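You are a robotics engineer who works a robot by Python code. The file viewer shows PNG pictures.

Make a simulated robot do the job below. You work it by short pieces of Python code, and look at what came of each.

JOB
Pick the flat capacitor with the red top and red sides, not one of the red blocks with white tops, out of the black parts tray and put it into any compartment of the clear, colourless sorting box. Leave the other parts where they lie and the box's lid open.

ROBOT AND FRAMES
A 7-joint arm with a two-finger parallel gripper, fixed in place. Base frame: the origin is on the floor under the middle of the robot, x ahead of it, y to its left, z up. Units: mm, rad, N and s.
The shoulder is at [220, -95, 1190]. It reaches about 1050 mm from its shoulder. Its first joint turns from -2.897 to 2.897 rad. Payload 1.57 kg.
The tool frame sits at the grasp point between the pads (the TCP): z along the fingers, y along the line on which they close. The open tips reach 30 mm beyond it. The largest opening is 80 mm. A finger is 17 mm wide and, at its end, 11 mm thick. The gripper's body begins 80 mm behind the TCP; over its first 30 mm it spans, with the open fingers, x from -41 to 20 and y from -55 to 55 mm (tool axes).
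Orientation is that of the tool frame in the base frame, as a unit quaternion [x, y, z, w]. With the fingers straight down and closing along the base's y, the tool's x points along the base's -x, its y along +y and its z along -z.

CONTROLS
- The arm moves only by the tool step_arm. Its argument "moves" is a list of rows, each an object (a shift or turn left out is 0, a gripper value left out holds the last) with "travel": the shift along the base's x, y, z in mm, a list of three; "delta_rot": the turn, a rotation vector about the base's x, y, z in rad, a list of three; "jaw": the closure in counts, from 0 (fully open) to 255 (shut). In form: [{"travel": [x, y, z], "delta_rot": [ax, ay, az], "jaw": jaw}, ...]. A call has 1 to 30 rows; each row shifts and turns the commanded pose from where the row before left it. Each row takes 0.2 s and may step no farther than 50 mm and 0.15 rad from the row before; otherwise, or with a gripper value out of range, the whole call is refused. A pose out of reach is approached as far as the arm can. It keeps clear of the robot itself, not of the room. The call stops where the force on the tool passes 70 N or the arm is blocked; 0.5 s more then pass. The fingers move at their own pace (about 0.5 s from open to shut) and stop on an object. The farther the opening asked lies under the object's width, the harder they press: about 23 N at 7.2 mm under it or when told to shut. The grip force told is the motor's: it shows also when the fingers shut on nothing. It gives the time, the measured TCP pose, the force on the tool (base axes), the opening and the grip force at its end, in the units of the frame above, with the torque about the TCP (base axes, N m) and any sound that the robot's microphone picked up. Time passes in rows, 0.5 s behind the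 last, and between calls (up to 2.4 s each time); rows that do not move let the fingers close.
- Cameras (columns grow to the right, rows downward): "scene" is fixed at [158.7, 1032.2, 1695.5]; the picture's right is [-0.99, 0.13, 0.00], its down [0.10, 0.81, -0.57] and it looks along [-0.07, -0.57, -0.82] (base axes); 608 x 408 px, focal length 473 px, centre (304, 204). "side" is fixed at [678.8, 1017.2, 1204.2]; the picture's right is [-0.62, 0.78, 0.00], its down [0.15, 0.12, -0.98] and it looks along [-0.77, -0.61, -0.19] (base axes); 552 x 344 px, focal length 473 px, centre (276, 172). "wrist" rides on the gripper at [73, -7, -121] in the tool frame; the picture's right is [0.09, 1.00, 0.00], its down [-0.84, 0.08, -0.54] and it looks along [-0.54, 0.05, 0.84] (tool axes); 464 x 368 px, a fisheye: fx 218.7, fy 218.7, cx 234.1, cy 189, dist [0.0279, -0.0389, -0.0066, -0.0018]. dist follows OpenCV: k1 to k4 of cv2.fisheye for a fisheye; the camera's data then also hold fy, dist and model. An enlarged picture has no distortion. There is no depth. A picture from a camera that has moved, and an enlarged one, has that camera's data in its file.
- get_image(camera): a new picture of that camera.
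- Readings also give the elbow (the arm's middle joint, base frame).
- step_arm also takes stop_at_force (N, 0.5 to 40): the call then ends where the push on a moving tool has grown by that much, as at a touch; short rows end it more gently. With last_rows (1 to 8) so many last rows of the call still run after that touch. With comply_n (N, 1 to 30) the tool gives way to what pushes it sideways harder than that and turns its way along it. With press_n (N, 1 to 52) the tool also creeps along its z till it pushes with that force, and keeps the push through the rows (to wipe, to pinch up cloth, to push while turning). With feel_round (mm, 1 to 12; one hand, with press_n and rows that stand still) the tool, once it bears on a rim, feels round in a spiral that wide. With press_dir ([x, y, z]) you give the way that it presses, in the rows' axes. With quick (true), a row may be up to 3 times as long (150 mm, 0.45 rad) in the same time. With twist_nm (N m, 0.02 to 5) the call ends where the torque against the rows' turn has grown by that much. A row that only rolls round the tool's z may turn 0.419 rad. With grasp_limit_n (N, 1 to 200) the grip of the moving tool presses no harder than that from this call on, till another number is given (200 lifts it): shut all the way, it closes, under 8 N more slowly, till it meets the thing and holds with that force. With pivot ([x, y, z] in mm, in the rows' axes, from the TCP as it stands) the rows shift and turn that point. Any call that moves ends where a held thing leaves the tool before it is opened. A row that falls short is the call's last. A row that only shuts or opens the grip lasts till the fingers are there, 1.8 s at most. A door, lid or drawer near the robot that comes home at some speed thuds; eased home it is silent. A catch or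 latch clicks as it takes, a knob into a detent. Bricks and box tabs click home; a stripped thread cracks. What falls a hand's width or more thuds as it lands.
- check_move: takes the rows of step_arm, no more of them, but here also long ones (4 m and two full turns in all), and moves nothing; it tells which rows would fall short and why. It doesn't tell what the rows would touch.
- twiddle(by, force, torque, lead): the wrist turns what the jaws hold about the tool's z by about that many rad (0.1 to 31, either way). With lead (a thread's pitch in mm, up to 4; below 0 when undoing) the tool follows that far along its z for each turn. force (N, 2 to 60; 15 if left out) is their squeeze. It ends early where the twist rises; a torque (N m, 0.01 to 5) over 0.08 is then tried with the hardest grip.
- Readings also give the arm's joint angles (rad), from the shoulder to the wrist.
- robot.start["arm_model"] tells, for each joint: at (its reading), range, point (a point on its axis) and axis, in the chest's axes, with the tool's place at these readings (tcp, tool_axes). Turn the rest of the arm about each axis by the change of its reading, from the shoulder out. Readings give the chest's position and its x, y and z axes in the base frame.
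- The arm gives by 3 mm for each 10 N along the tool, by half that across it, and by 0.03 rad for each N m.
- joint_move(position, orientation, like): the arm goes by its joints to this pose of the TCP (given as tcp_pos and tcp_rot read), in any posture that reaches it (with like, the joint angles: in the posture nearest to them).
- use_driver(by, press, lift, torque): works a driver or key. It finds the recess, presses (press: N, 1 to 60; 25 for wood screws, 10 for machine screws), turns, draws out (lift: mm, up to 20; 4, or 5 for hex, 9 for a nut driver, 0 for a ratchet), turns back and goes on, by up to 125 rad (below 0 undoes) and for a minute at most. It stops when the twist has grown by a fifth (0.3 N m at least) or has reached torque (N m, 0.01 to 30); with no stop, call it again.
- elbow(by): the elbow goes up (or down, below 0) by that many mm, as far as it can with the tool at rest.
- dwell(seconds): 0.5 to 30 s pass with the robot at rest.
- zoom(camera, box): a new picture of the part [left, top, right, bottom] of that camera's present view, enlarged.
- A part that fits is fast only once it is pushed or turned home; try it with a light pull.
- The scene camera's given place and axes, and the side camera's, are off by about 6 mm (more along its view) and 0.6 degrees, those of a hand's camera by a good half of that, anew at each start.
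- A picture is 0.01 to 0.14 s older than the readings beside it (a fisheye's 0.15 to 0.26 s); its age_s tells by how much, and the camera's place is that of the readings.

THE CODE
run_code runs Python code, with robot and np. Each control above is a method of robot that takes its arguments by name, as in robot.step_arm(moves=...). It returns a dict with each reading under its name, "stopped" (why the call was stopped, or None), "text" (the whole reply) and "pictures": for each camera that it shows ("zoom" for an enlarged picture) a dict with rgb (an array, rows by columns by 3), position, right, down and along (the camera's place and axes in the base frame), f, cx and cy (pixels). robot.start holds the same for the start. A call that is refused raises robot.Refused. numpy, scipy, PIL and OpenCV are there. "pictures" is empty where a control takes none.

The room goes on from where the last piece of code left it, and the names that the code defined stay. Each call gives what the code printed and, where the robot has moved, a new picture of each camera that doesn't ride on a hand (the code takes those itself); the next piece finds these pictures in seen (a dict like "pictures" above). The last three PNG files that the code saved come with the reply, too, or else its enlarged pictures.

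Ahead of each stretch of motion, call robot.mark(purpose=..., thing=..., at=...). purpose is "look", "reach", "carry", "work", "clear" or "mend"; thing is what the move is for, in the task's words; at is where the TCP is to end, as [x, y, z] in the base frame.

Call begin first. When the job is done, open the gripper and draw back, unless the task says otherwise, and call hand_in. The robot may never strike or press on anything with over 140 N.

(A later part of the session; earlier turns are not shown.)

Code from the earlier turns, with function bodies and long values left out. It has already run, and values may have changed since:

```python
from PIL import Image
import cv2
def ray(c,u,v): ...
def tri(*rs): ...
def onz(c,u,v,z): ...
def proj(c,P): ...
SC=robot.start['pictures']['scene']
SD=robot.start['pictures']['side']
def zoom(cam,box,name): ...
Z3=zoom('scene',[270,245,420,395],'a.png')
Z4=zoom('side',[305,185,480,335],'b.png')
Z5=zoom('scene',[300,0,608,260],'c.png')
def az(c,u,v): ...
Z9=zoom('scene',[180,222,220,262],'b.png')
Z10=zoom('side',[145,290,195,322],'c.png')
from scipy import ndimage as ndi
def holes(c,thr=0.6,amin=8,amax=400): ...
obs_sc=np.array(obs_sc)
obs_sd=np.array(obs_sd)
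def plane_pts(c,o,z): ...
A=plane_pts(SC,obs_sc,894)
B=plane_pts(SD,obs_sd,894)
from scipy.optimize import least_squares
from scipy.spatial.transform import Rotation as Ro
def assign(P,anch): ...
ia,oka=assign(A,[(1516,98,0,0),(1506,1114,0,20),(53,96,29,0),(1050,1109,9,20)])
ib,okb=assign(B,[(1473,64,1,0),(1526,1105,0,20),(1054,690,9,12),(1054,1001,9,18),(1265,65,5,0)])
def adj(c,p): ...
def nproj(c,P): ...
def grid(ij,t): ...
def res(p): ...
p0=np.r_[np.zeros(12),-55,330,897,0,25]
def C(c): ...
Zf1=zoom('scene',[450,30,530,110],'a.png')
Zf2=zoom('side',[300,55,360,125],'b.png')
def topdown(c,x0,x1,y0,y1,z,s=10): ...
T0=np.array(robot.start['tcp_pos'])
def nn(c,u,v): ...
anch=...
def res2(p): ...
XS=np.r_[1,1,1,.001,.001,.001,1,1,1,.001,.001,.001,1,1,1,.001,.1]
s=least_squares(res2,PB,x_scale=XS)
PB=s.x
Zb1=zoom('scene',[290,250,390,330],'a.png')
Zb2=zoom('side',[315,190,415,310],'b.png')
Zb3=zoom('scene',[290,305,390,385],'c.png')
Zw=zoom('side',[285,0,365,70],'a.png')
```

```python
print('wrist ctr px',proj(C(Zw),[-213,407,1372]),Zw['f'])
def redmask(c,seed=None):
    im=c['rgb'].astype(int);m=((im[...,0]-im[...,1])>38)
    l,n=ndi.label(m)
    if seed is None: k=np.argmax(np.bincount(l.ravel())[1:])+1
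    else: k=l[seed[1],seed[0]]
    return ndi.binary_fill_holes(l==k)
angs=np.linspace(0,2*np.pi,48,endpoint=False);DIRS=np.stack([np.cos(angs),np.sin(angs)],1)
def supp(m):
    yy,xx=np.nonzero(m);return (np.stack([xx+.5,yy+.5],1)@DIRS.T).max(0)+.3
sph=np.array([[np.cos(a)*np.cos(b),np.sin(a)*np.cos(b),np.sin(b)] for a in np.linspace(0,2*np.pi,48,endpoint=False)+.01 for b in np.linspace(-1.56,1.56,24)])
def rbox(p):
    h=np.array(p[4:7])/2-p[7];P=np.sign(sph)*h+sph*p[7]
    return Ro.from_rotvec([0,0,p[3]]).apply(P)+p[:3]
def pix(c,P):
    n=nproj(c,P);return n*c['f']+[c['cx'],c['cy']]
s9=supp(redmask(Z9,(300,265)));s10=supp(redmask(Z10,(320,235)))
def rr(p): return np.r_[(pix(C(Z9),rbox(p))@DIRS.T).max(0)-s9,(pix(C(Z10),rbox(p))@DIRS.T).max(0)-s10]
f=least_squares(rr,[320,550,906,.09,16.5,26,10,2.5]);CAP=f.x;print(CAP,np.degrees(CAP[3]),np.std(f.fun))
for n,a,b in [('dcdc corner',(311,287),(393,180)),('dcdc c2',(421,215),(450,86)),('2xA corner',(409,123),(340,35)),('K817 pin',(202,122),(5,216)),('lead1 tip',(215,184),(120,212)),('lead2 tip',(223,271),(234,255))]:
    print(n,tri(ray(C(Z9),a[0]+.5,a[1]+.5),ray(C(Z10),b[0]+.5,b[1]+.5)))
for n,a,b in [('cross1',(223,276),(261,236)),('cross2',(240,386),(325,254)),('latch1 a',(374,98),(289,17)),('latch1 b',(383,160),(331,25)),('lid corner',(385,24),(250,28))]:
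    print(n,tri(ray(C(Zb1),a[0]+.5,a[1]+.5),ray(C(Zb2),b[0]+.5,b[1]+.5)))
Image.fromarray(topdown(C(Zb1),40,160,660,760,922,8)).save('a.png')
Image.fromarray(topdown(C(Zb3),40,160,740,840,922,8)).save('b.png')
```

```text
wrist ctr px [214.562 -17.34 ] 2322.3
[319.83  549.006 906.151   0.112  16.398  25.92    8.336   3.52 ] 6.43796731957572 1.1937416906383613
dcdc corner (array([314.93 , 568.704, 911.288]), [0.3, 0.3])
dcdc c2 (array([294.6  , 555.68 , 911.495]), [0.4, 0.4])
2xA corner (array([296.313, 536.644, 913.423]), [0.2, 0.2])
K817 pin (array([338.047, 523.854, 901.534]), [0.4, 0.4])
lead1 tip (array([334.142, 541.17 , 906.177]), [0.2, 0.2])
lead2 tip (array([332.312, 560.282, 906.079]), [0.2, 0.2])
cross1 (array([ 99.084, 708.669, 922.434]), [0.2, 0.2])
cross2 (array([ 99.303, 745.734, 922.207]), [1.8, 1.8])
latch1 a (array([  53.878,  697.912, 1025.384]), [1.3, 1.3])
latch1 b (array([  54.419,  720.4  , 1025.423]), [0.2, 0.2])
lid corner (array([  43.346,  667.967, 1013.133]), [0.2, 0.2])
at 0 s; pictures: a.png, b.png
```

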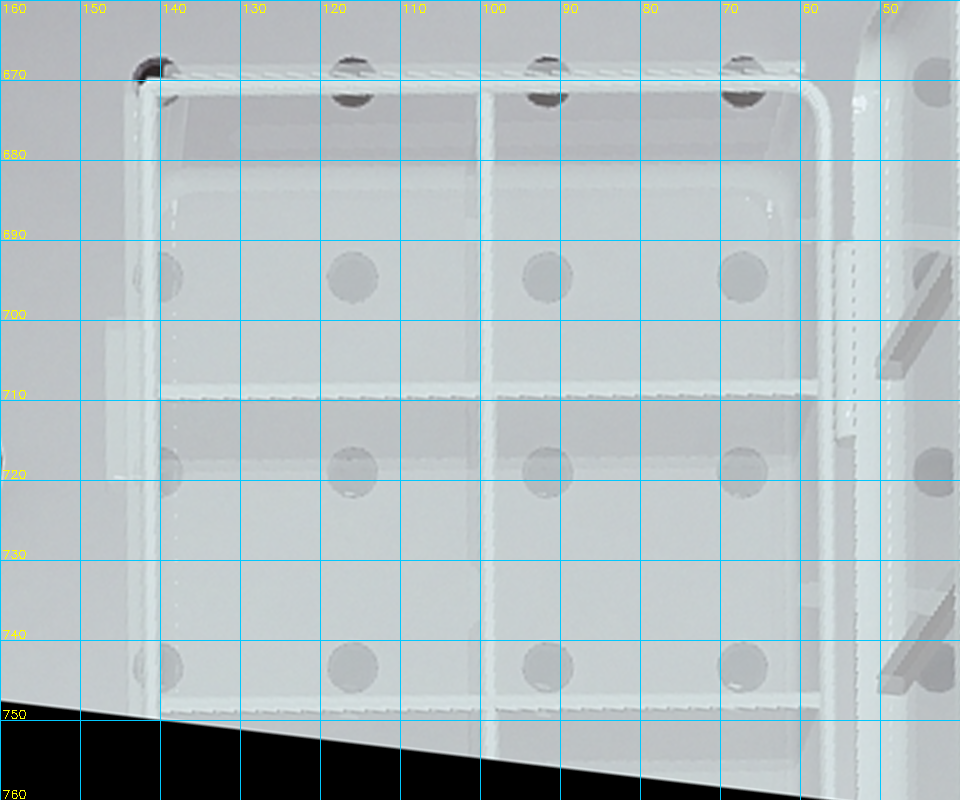

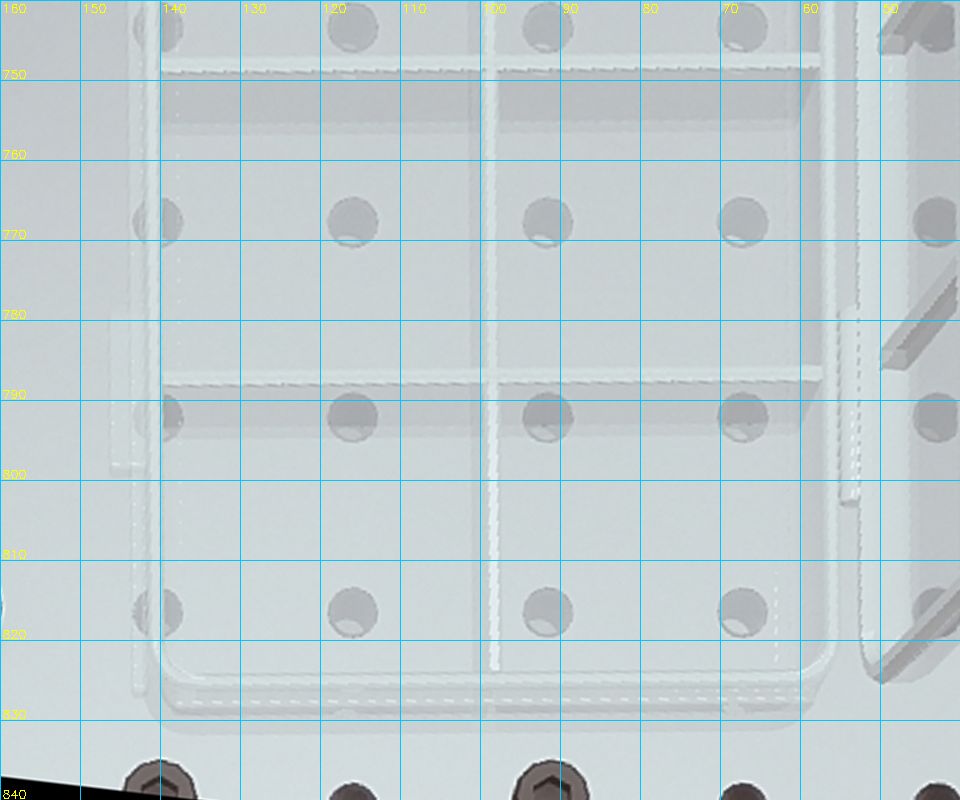

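```python
from scipy.interpolate import CubicSpline, PchipInterpolator
def path_rows(wps,n,yaw=0,yaw_span=(0,1),jaw=None,jaw_from=0,ramp=0.2):
    wps=np.array(wps,float);d=np.r_[0,np.cumsum(np.linalg.norm(np.diff(wps,axis=0),axis=1))]
    sp=PchipInterpolator(d,wps);u=np.linspace(0,d[-1],2000);P=sp(u);L=np.r_[0,np.cumsum(np.linalg.norm(np.diff(P,axis=0),axis=1))]
    t=(np.arange(n)+.5)/n;v=np.minimum(1,np.minimum(t,1-t)/ramp);fr=np.r_[0,np.cumsum(v)]/v.sum()
    Q=sp(np.interp(fr*L[-1],L,u))
    a=np.clip((np.arange(n+1)/n-yaw_span[0])/(yaw_span[1]-yaw_span[0]),0,1);a=0.6*a+0.4*(3*a*a-2*a**3)
    rows=[]
    for i in range(n):
        r={'travel':[float(x) for x in Q[i+1]-Q[i]],'delta_rot':[0,0,float(yaw*(a[i+1]-a[i]))]}
        if jaw is not None and i>=jaw_from: r['jaw']=int(jaw)
        rows.append(r)
    return rows,Q
YAW=np.radians(95.7)
HOV=np.array([319.8,549.4,960])
rows,Q=path_rows([T0,[-190,358,1104],[-140,332,1084],[-50,330,1080],[60,360,1075],[220,470,1045],[308,540,1000],HOV],26,YAW,(0.38,0.9),jaw=182,jaw_from=14)
for q,r in zip(Q[1:],rows): print(q,round(np.linalg.norm(r['travel']),1),round(r['delta_rot'][2],3), round(np.hypot(max(-95-q[0],0,q[0]+50),max(432-q[1],0,q[1]-480))))
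print(robot.check_move(moves=rows)['text'])
```

```text
[-212.892  406.05  1144.297] 3.2 0.0 121
[-211.736  398.732 1138.029] 9.7 0.0 121
[-208.097  386.744 1127.811] 16.2 0.0 122
[-199.704  370.659 1114.299] 22.6 0.0 121
[-183.56   351.832 1099.239] 29.0 0.0 119
[-156.643  335.861 1087.343] 33.5 0.0 114
[-123.909  331.306 1082.81 ] 33.4 0.0 105
[ -90.302  330.381 1081.383] 33.6 0.0 102
[ -56.671  330.011 1080.28 ] 33.7 0.0 102
[ -23.208  332.575 1078.911] 33.6 0.009 103
[   9.319  341.014 1077.678] 33.6 0.087 109
[  40.91   352.5   1076.211] 33.6 0.105 121
[  72.027  365.105 1074.018] 33.6 0.12 139
[ 101.529  380.909 1070.715] 33.6 0.132 160
[ 129.313  399.391 1066.437] 33.6 0.141 182
[ 155.878  419.393 1061.3  ] 33.6 0.146 206
[ 181.777  440.037 1055.346] 33.7 0.148 232
[ 207.58   460.539 1048.551] 33.6 0.147 258
[ 233.664  480.38  1040.915] 33.7 0.143 284
[ 259.191  500.493 1032.199] 33.6 0.135 310
[ 283.805  520.373 1020.8  ] 33.6 0.124 336
[ 303.216  536.156 1006.078] 29.0 0.11 358
[313.451 544.341 987.909] 22.4 0.092 369
[317.542 547.599 972.613] 16.2 0.031 374
[319.31  549.009 963.174] 9.7 0.0 376
[319.8 549.4 960. ] 3.2 0.0 376
every row is in reach
at 0 s; pictures: scene, side
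```

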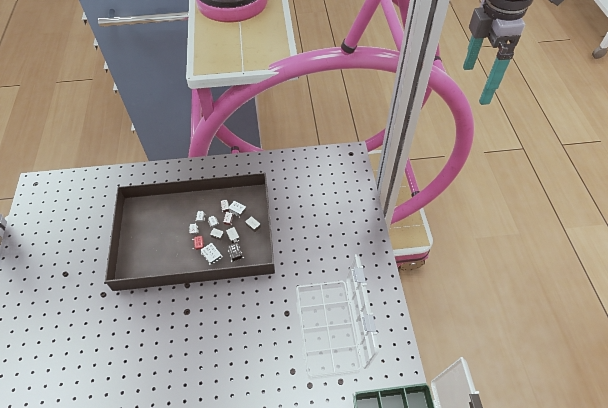

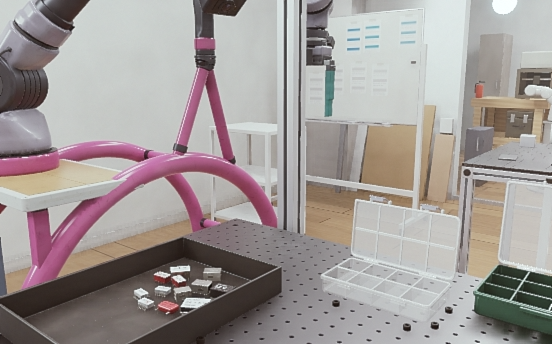

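```python
robot.mark(purpose='reach',thing='flat red capacitor',at=[319.8,549.4,933])
r=robot.step_arm(moves=rows);print(r['text']);R1=r
print(Ro.from_quat(r['tcp_rot']).as_matrix())
H1=zoom('scene',[165,205,233,262],'a.png')
H2=zoom('side',[130,260,210,322],'b.png')
W1=robot.get_image(camera='wrist')['pictures']['wrist']
pc=proj(W1,CAP[:3]);print(pc)
H3=zoom('wrist',[int(pc[0]-45),int(pc[1]-35),int(pc[0]+45),int(pc[1]+55)],'c.png')
```

```text
time_s: 7.4
tcp_pos: [319.4, 548.8, 961.5]
tcp_rot: [0.742, -0.671, 0.001, 0.0]
contact_force: [-0.8, 0.2, -0.1]
torque: [-0.01, 0.01, 0.0]
opening: 23.2
grip_force: 0.1
joint angles: [-0.81, 1.187, 1.075, 1.52, -1.496, 1.344, 0.08]
elbow: [476.2, 227.6, 1337.6]
joints allow a turn about the tool's z of: [2.967, -2.967]
chest position: [220.5, 0.7, 1189.8]
chest axes: [[1.0, 0.0, -0.0008], [0.0, 1.0, -0.0008], [0.0008, 0.0008, 1.0]]
[[ 0.1   -0.995  0.001]
 [-0.995 -0.1   -0.001]
 [ 0.001 -0.001 -1.   ]]
[235.023 151.291]
at 7 s; pictures: scene, side, a.png, b.png, c.png
```

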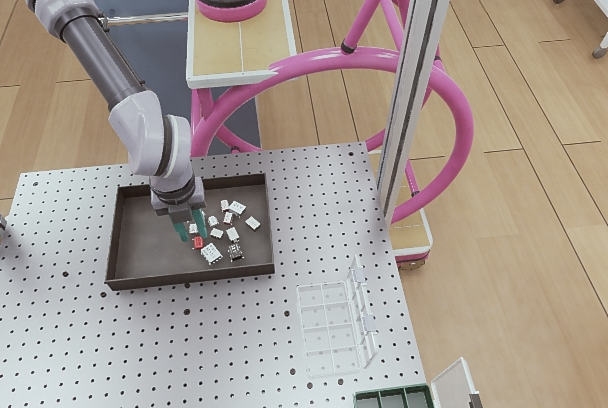

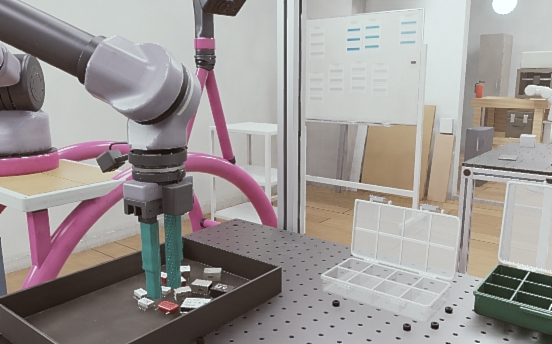

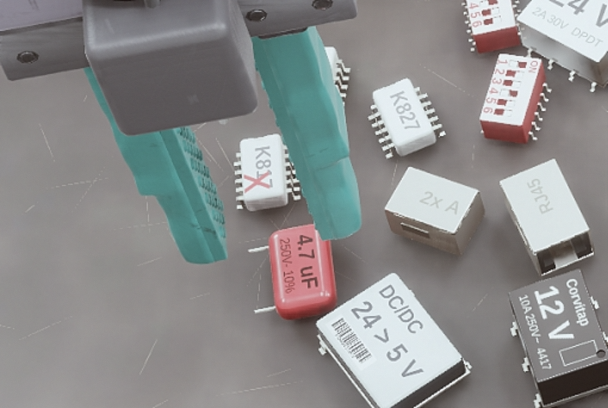

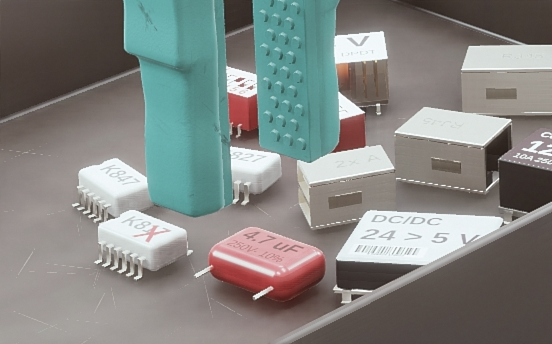

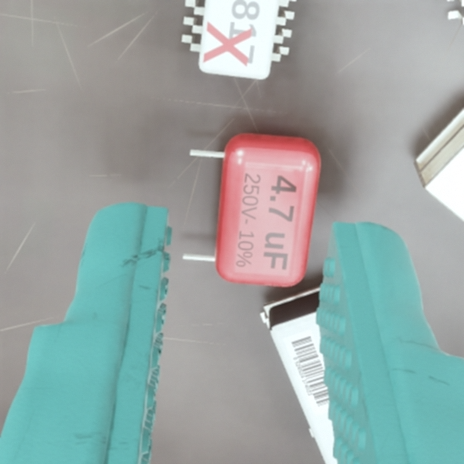

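```python
G1=zoom('scene',[176,226,218,254],'a.png')
G2=zoom('side',[140,280,196,318],'b.png')
Image.fromarray(G1['rgb']).resize((1216,816),Image.BICUBIC).save('a.png')
Image.fromarray(G2['rgb']).resize((1104,688),Image.BICUBIC).save('b.png')
G3=zoom('wrist',[207,133,267,193],'c.png')
Image.fromarray(G3['rgb']).resize((928,928),Image.BICUBIC).save('c.png')
```

```text
at 7 s; pictures: a.png, b.png, c.png
```

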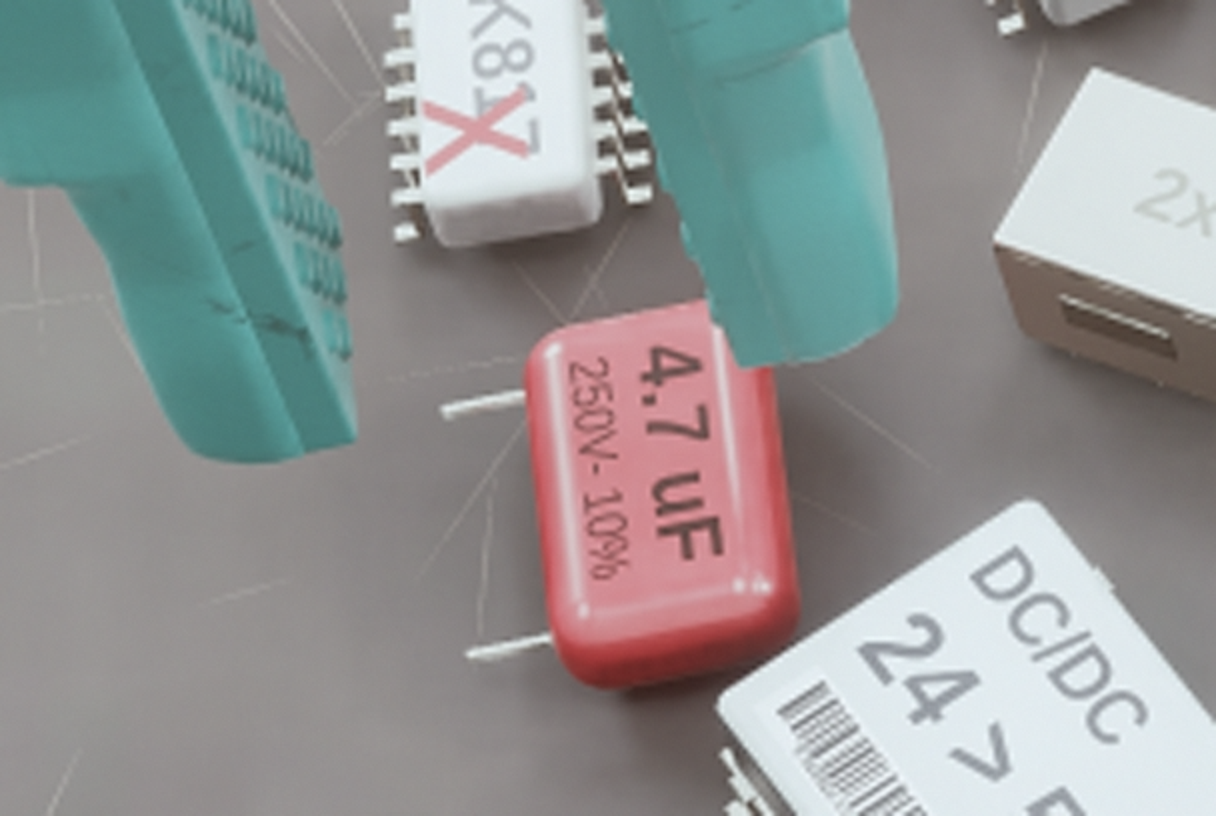

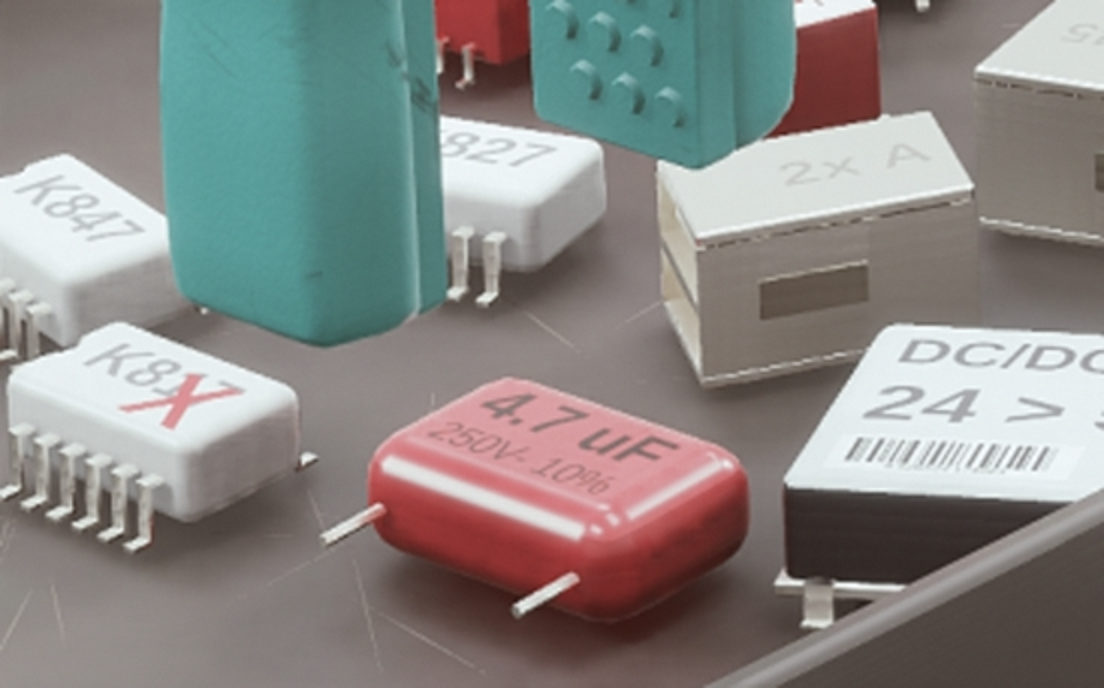

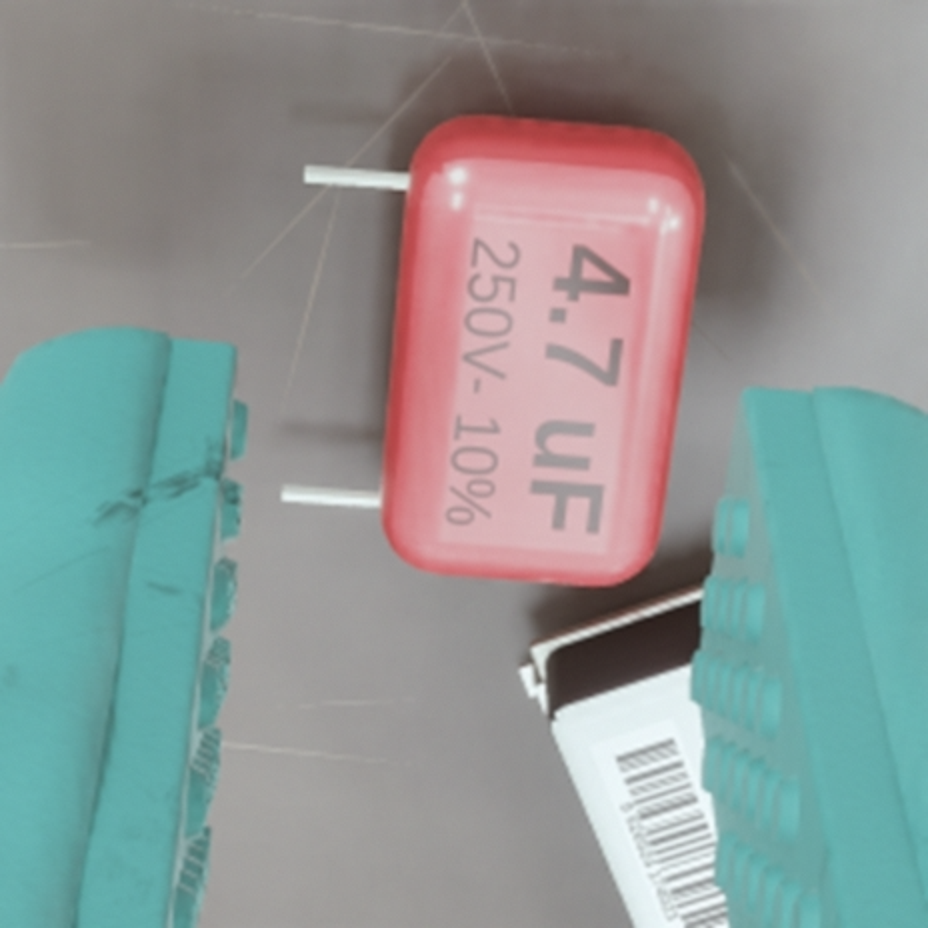

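```python
def t2(a,b): return tri(ray(C(G1),a[0]/2,a[1]/2),ray(C(G2),b[0]/2,b[1]/2))
pA,e=t2((357,441),(446,301));print('A+',pA,e)
pB,e=t2((738,366),(697,169));print('B+',pB,e)
pBm=onz(C(G2),540/2,121/2,pB[2]);print('B-',pBm)
l1,e=t2((441,412),(324,541));l2,e2=t2((467,656),(515,611));r1,_=t2((526,399),(381,510));r2,_=t2((552,640),(575,578))
dc,e3=t2((716,697),(785,484))
print(l1,l2,r1,r2,dc,e,e2,e3)
Xc=tri(ray(C(G1),479/2,132/2),ray(C(G2),182/2,400/2))[0]
xa=tri(ray(C(G1),993/2,241/2),ray(C(G2),694/2,244/2))[0]
pts=[(G3,304/2,175/2,l1),(G3,282/2,494/2,l2),(G3,409/2,182/2,r1),(G3,382/2,499/2,r2),(G3,551/2,716/2,dc),(H3,228,42,Xc),(H3,424,188,xa)]
def rw(p): return np.concatenate([(pix(adj(c,p),P)-[u,v])/c['f']*190/0.2 for c,u,v,P in pts]+[p[:3]/5,p[3:]/0.006])
fw=least_squares(rw,np.zeros(6),x_scale=[1,1,1,.001,.001,.001]);PW=fw.x;print(PW[:3],np.degrees(PW[3:]),fw.fun)
pAm=onz(adj(G3,PW),236/2,343/2,pA[2]);pBm2=onz(adj(G3,PW),746/2,388/2,pB[2]);print('A-',pAm,'B-',pBm2)
print('B- tri',tri(ray(adj(G3,PW),746/2,388/2),ray(C(G2),540/2,121/2)))
ctr=(pA+pB+pAm+pBm2)/4;print('tip centre',ctr,'vs TCP',np.array(R1['tcp_pos'])-[0,0,30])
s1=supp(redmask(G1,(330,330)));s3=supp(redmask(G3,(280,70)));s2=supp(redmask(G2,(330,285)))
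def rr2(p): return np.r_[rr(p),(pix(C(G2),rbox(p))@DIRS.T).max(0)-s2,((pix(adj(G3,PW),rbox(p))@DIRS.T).max(0)-s3)*1.0]
f=least_squares(rr2,CAP);CAP2=f.x;print(CAP2,np.degrees(CAP2[3]),np.std(f.fun))
u=(pA-pB+pAm-pBm2);print('finger yaw',np.degrees(np.arctan2(u[1],u[0])),'lead yaw',np.degrees(np.arctan2(-(l2-l1+r2-r1)[0],(l2-l1+r2-r1)[1])))
ux=np.array([np.cos(.1),np.sin(.1),0]);uy=np.array([-np.sin(.1),np.cos(.1),0])
for n,P in dict(l1=l1,l2=l2,r1=r1,r2=r2,dc=dc,dc2=np.array([294.6,555.68,911.5]),xa=xa,A=pA,B=pB,Am=pAm,Bm=pBm2,ctr=ctr,Aout=onz(C(G2),325/2,346/2,pA[2]),Aout2=onz(C(G2),190/2,303/2,pA[2])).items():
    d=P-CAP2[:3];print(n,round(d@ux,2),round(d@uy,2),round(d[2],2))
print('floor',t2((405,235),(128,549)),t2((638,197),(312,460)))
```

```text
A+ [334.681 557.142 929.479] [0.2, 0.2]
B+ [310.202 554.483 929.509] [0.2, 0.2]
B- [312.028 538.877 929.509]
[334.348 541.188 906.098] [332.338 560.042 905.997] [328.817 540.674 906.008] [326.733 559.595 906.07 ] [314.879 568.375 911.305] [0.2, 0.2] [0.3, 0.3] [0.1, 0.1]
[ 4.571  0.919 -8.046] [-0.011 -0.418  0.093] [-0.207 -0.19  -0.511 -0.794 -0.826  0.561 -1.004  0.934  0.156 -0.35
  1.288  1.604  0.867 -1.887  0.914  0.184 -1.609 -0.033 -1.217  0.271]
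A- [336.768 541.248 929.479] B- [312.359 538.746 929.509]
B- tri (array([312.206, 538.856, 929.482]), [0.2, 0.2])
tip centre [323.503 547.905 929.494] vs TCP [319.4 548.8 931.5]
[319.834 548.998 906.224   0.114  16.242  26.055   8.379   3.493] 6.521904014947868 1.2334405478952921
finger yaw 6.025535844494276 lead yaw 6.18604266714824
l1 13.66 -9.22 -0.13
l2 13.54 9.74 -0.23
r1 8.11 -9.18 -0.22
r2 7.92 9.86 -0.15
dc -3.0 19.78 5.08
dc2 -24.44 9.17 5.28
xa -24.45 -9.95 6.96
A 15.59 6.62 23.25
B -9.04 6.42 23.28
Am 16.08 -9.4 23.25
Bm -8.46 -9.45 23.28
ctr 3.54 -1.45 23.27
Aout 24.87 4.32 23.25
Aout2 25.32 -8.54 23.25
floor (array([338.26 , 523.642, 901.263]), [0.5, 0.5]) (array([322.206, 523.372, 901.928]), [0.1, 0.1])
at 7 s; pictures: none, as the robot has not moved
```

```python
d=-2.9*ux+1.75*uy
rows=[{'travel':[float(d[0]*.6),float(d[1]*.6),-5]},{'travel':[float(d[0]*.4),float(d[1]*.4),-6]},{'travel':[0,0,-4]}]
robot.mark(purpose='reach',thing='flat red capacitor',at=[316.4,550.3,935])
r=robot.step_arm(moves=rows);print(r['text']);R2=r
def look3(b1,b2,b3):
    out=[]
    for cam,b,n in (('scene',b1,'a.png'),('side',b2,'b.png'),('wrist',b3,'c.png')):
        g=robot.zoom(camera=cam,box=b)['pictures']['zoom'];h,w_=g['rgb'].shape[:2]
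        Image.fromarray(g['rgb']).resize((2*w_,2*h),Image.BICUBIC).save(n);out.append(g)
    return out
J1,J2,J3=look3([176,226,218,254],[140,280,196,318],[200,133,275,208])
```

```text
time_s: 8.4
tcp_pos: [316.3, 549.9, 946.2]
tcp_rot: [0.741, -0.671, 0.002, 0.001]
contact_force: [-0.9, 0.1, -0.6]
torque: [0.02, 0.0, -0.03]
opening: 23.2
grip_force: 0.1
joint angles: [-0.824, 1.208, 1.059, 1.513, -1.504, 1.323, 0.096]
elbow: [475.3, 231.4, 1326.8]
joints allow a turn about the tool's z of: [2.967, -2.967]
chest position: [220.5, 0.8, 1189.8]
chest axes: [[1.0, 0.0, -0.0008], [0.0, 1.0, -0.0009], [0.0008, 0.0009, 1.0]]
at 8 s; pictures: scene, side, a.png, b.png, c.png
```

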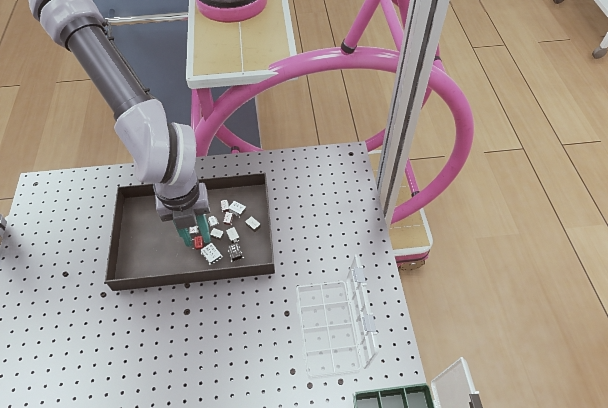

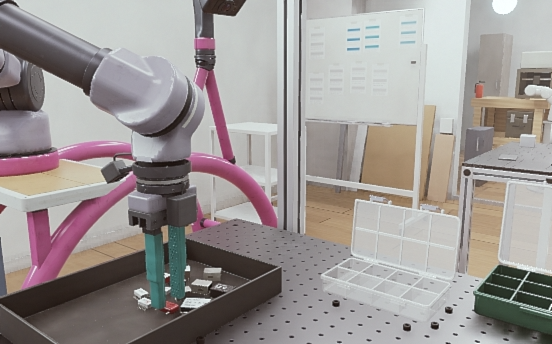

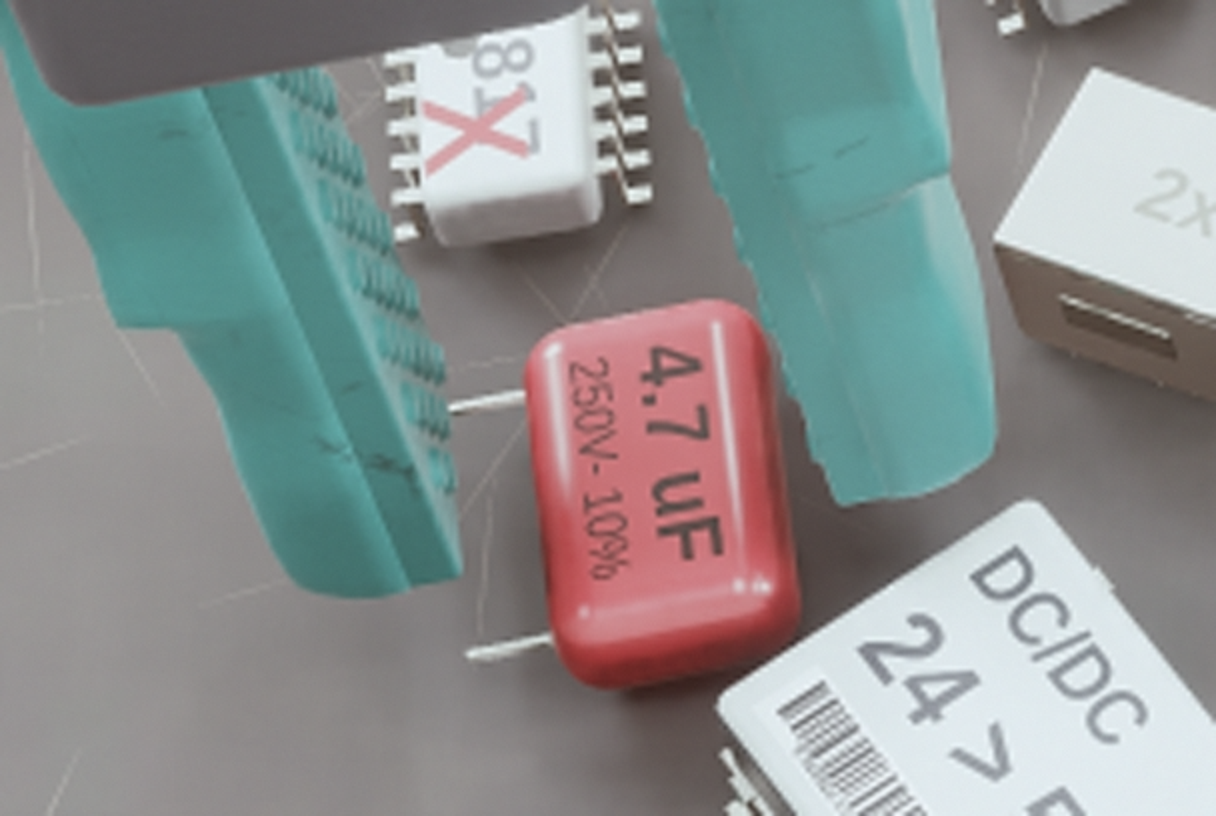

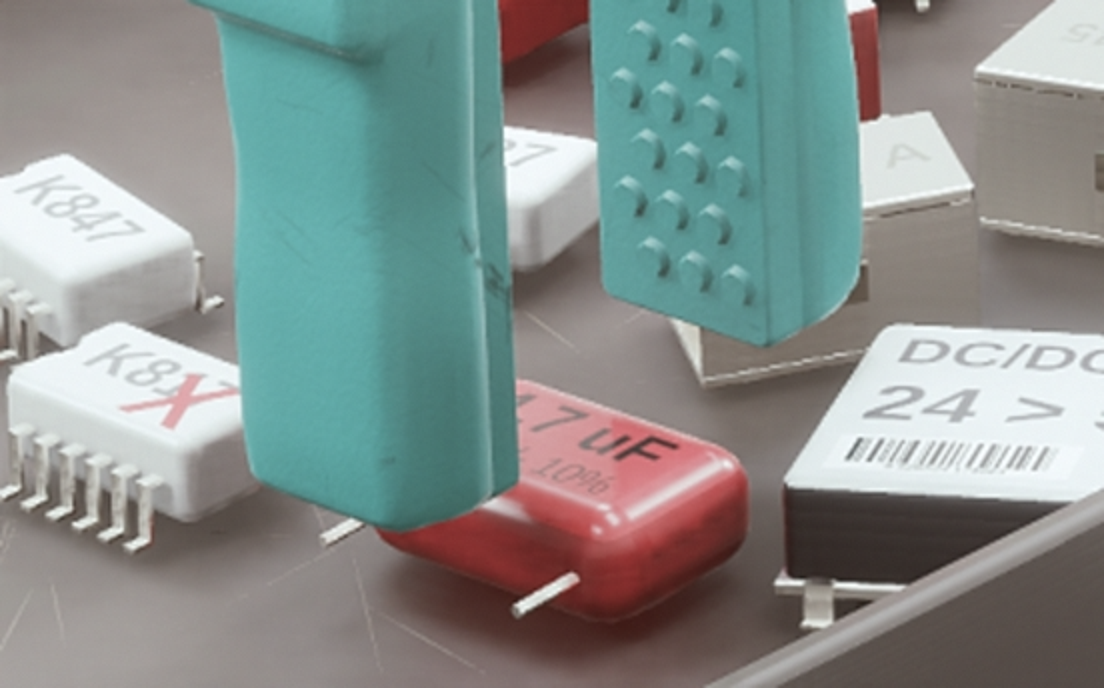

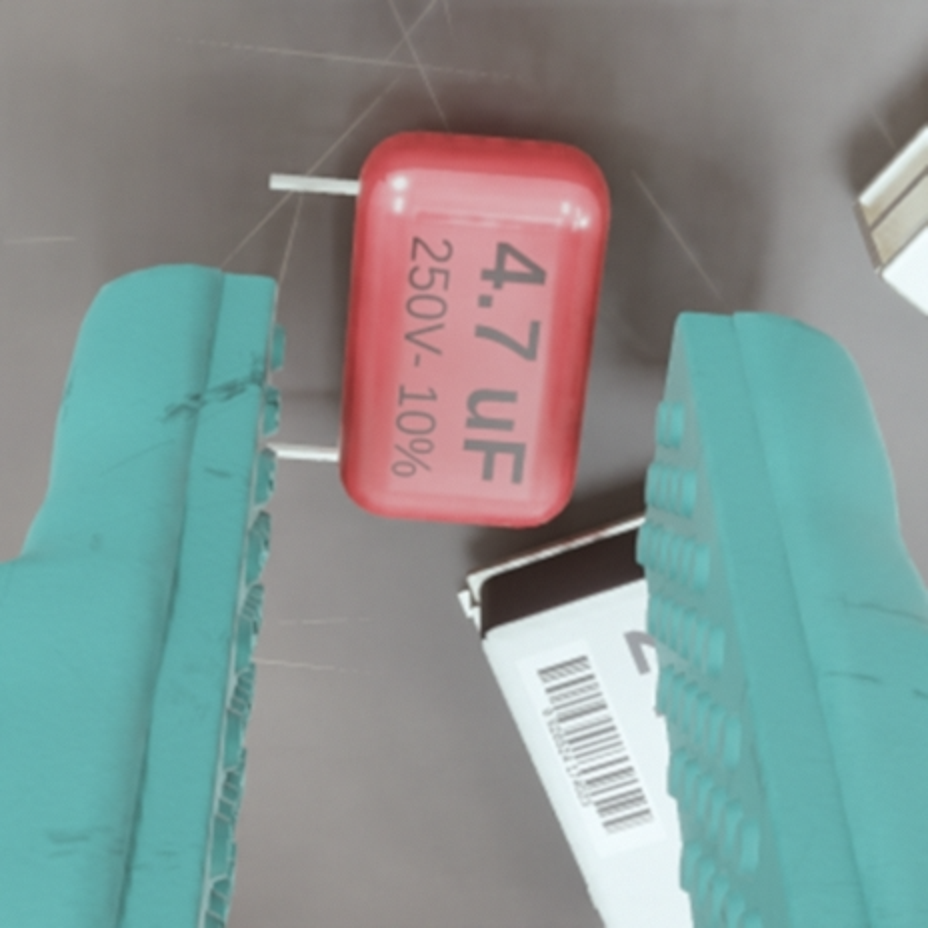

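```python
qA=t2((462,575),(519,481))[0];qB=t2((841,505),(764,347))[0]
qBm=onz(C(G2),607/2,294/2,qB[2]);qAm=onz(adj(J3,PW),277/2,278/2,qA[2]);qBm2=onz(adj(J3,PW),680/2,313/2,qB[2])
for n,P in dict(A=qA,B=qB,Bm=qBm,Bm2=qBm2,Am=qAm,l1w=onz(adj(J3,PW),270/2,181/2,906.1),ctr=(qA+qB+qAm+qBm2)/4).items():
    d=P-CAP2[:3];print(n,P,round(d@ux,2),round(d@uy,2),round(d[2],2))
```

```text
A [330.845 559.262 915.024] 11.98 9.11 8.8
B [306.337 556.581 914.708] -12.67 8.89 8.48
Bm [307.812 540.21  914.708] -12.84 -7.54 8.48
Bm2 [308.325 538.81  914.708] -12.47 -8.99 8.48
Am [332.23  541.151 915.024] 11.55 -9.05 8.8
l1w [333.522 538.815 906.1  ] 12.6 -11.5 -0.12
ctr [319.434 548.951 914.866] -0.4 -0.01 8.64
at 8 s; pictures: none, as the robot has not moved
```

```python
K1,K2,K3=look3([176,226,218,254],[140,280,196,318],[200,133,275,208])
print(K3['position'],J3['position'],K3['along'],J3['along'],G3['position'],G3['along'],W1['position'])
```

```text
[ 330.6  477.3 1067.1] [ 330.6  477.3 1067.1] [-0.104  0.527 -0.843] [-0.104  0.527 -0.843] [ 335.2  476.2 1083.4] [-0.105  0.529 -0.842] [ 335.2  476.2 1083.4]
at 8 s; pictures: a.png, b.png, c.png
```

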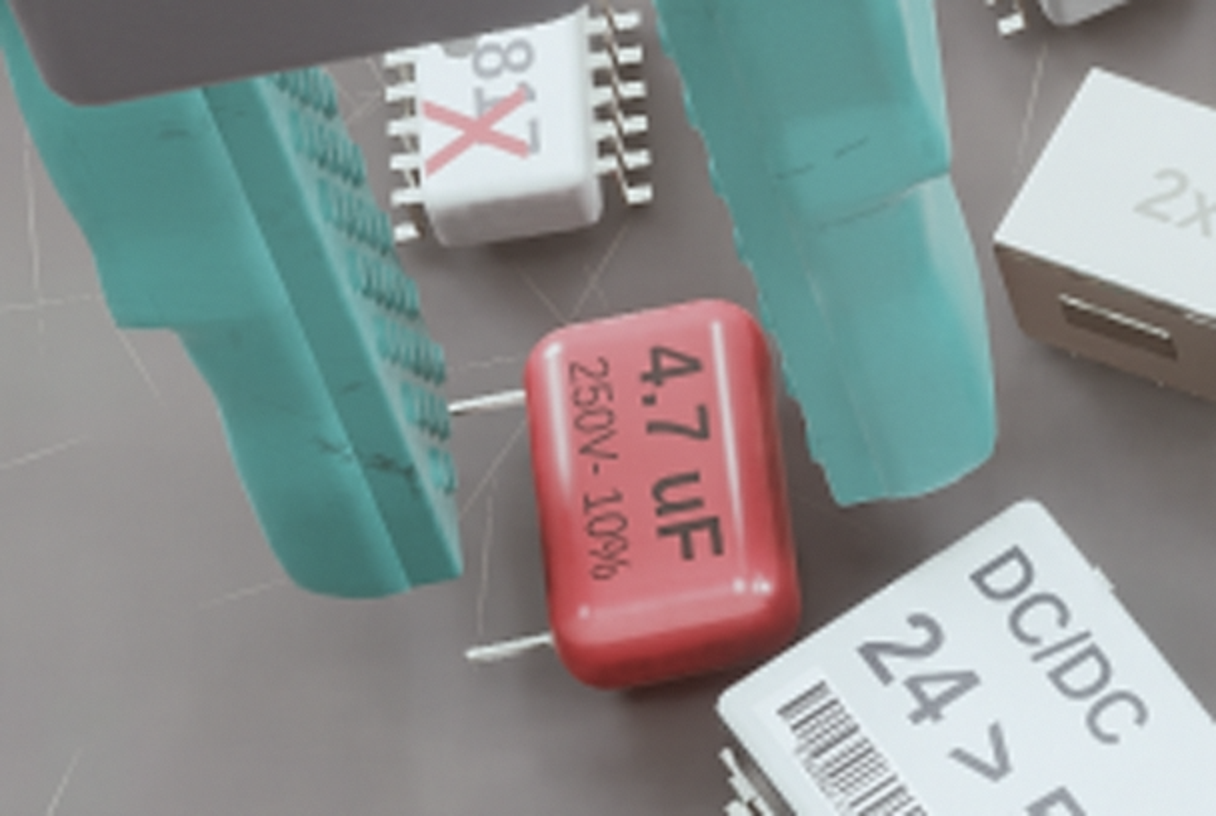

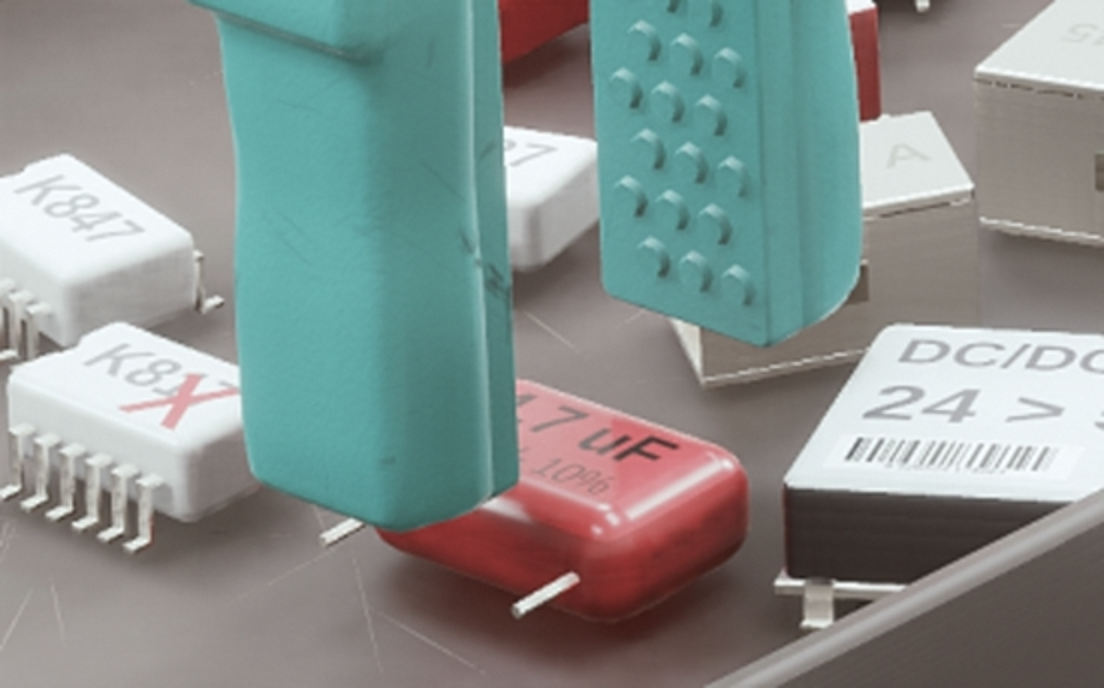

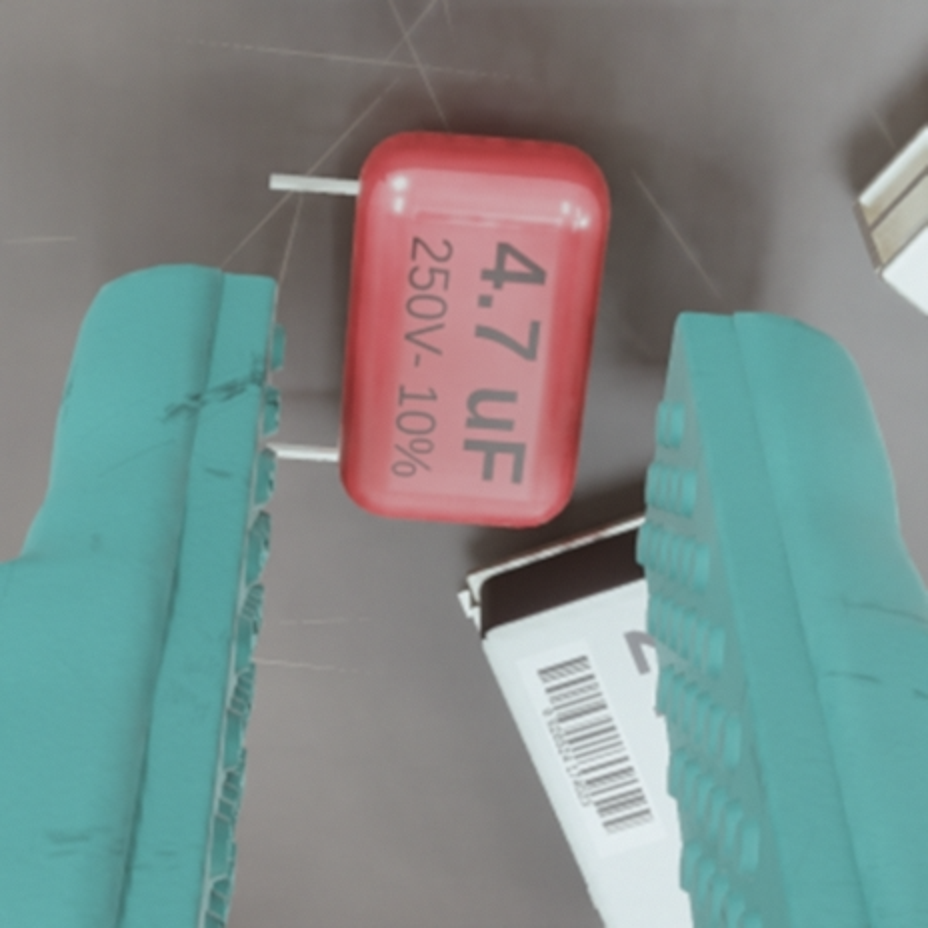

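```python
d=0.7*ux-0.8*uy
rows=[{'travel':[float(d[0]),float(d[1]),-3]},{'travel':[0,0,-3.5]},{'travel':[0,0,-3]},{'travel':[0,0,-2.2]}]
robot.mark(purpose='reach',thing='flat red capacitor',at=[317.1,549.2,934.5])
r=robot.step_arm(moves=rows,stop_at_force=4);print(r['text']);R3=r
K1,K2,K3=look3([176,226,218,254],[140,280,196,318],[200,133,275,208])
```

```text
time_s: 9.6
tcp_pos: [318.4, 549.0, 933.5]
tcp_rot: [0.742, -0.671, 0.001, 0.002]
contact_force: [-1.5, -0.1, 0.6]
torque: [0.0, -0.01, 0.03]
opening: 22.8
grip_force: 0.1
joint angles: [-0.824, 1.222, 1.047, 1.518, -1.511, 1.304, 0.108]
elbow: [475.6, 234.1, 1319.3]
joints allow a turn about the tool's z of: [2.793, -2.967]
chest position: [220.4, 0.7, 1189.9]
chest axes: [[1.0, 0.0, -0.0008], [0.0, 1.0, -0.0009], [0.0008, 0.0009, 1.0]]
at 10 s; pictures: scene, side, a.png, b.png, c.png
```

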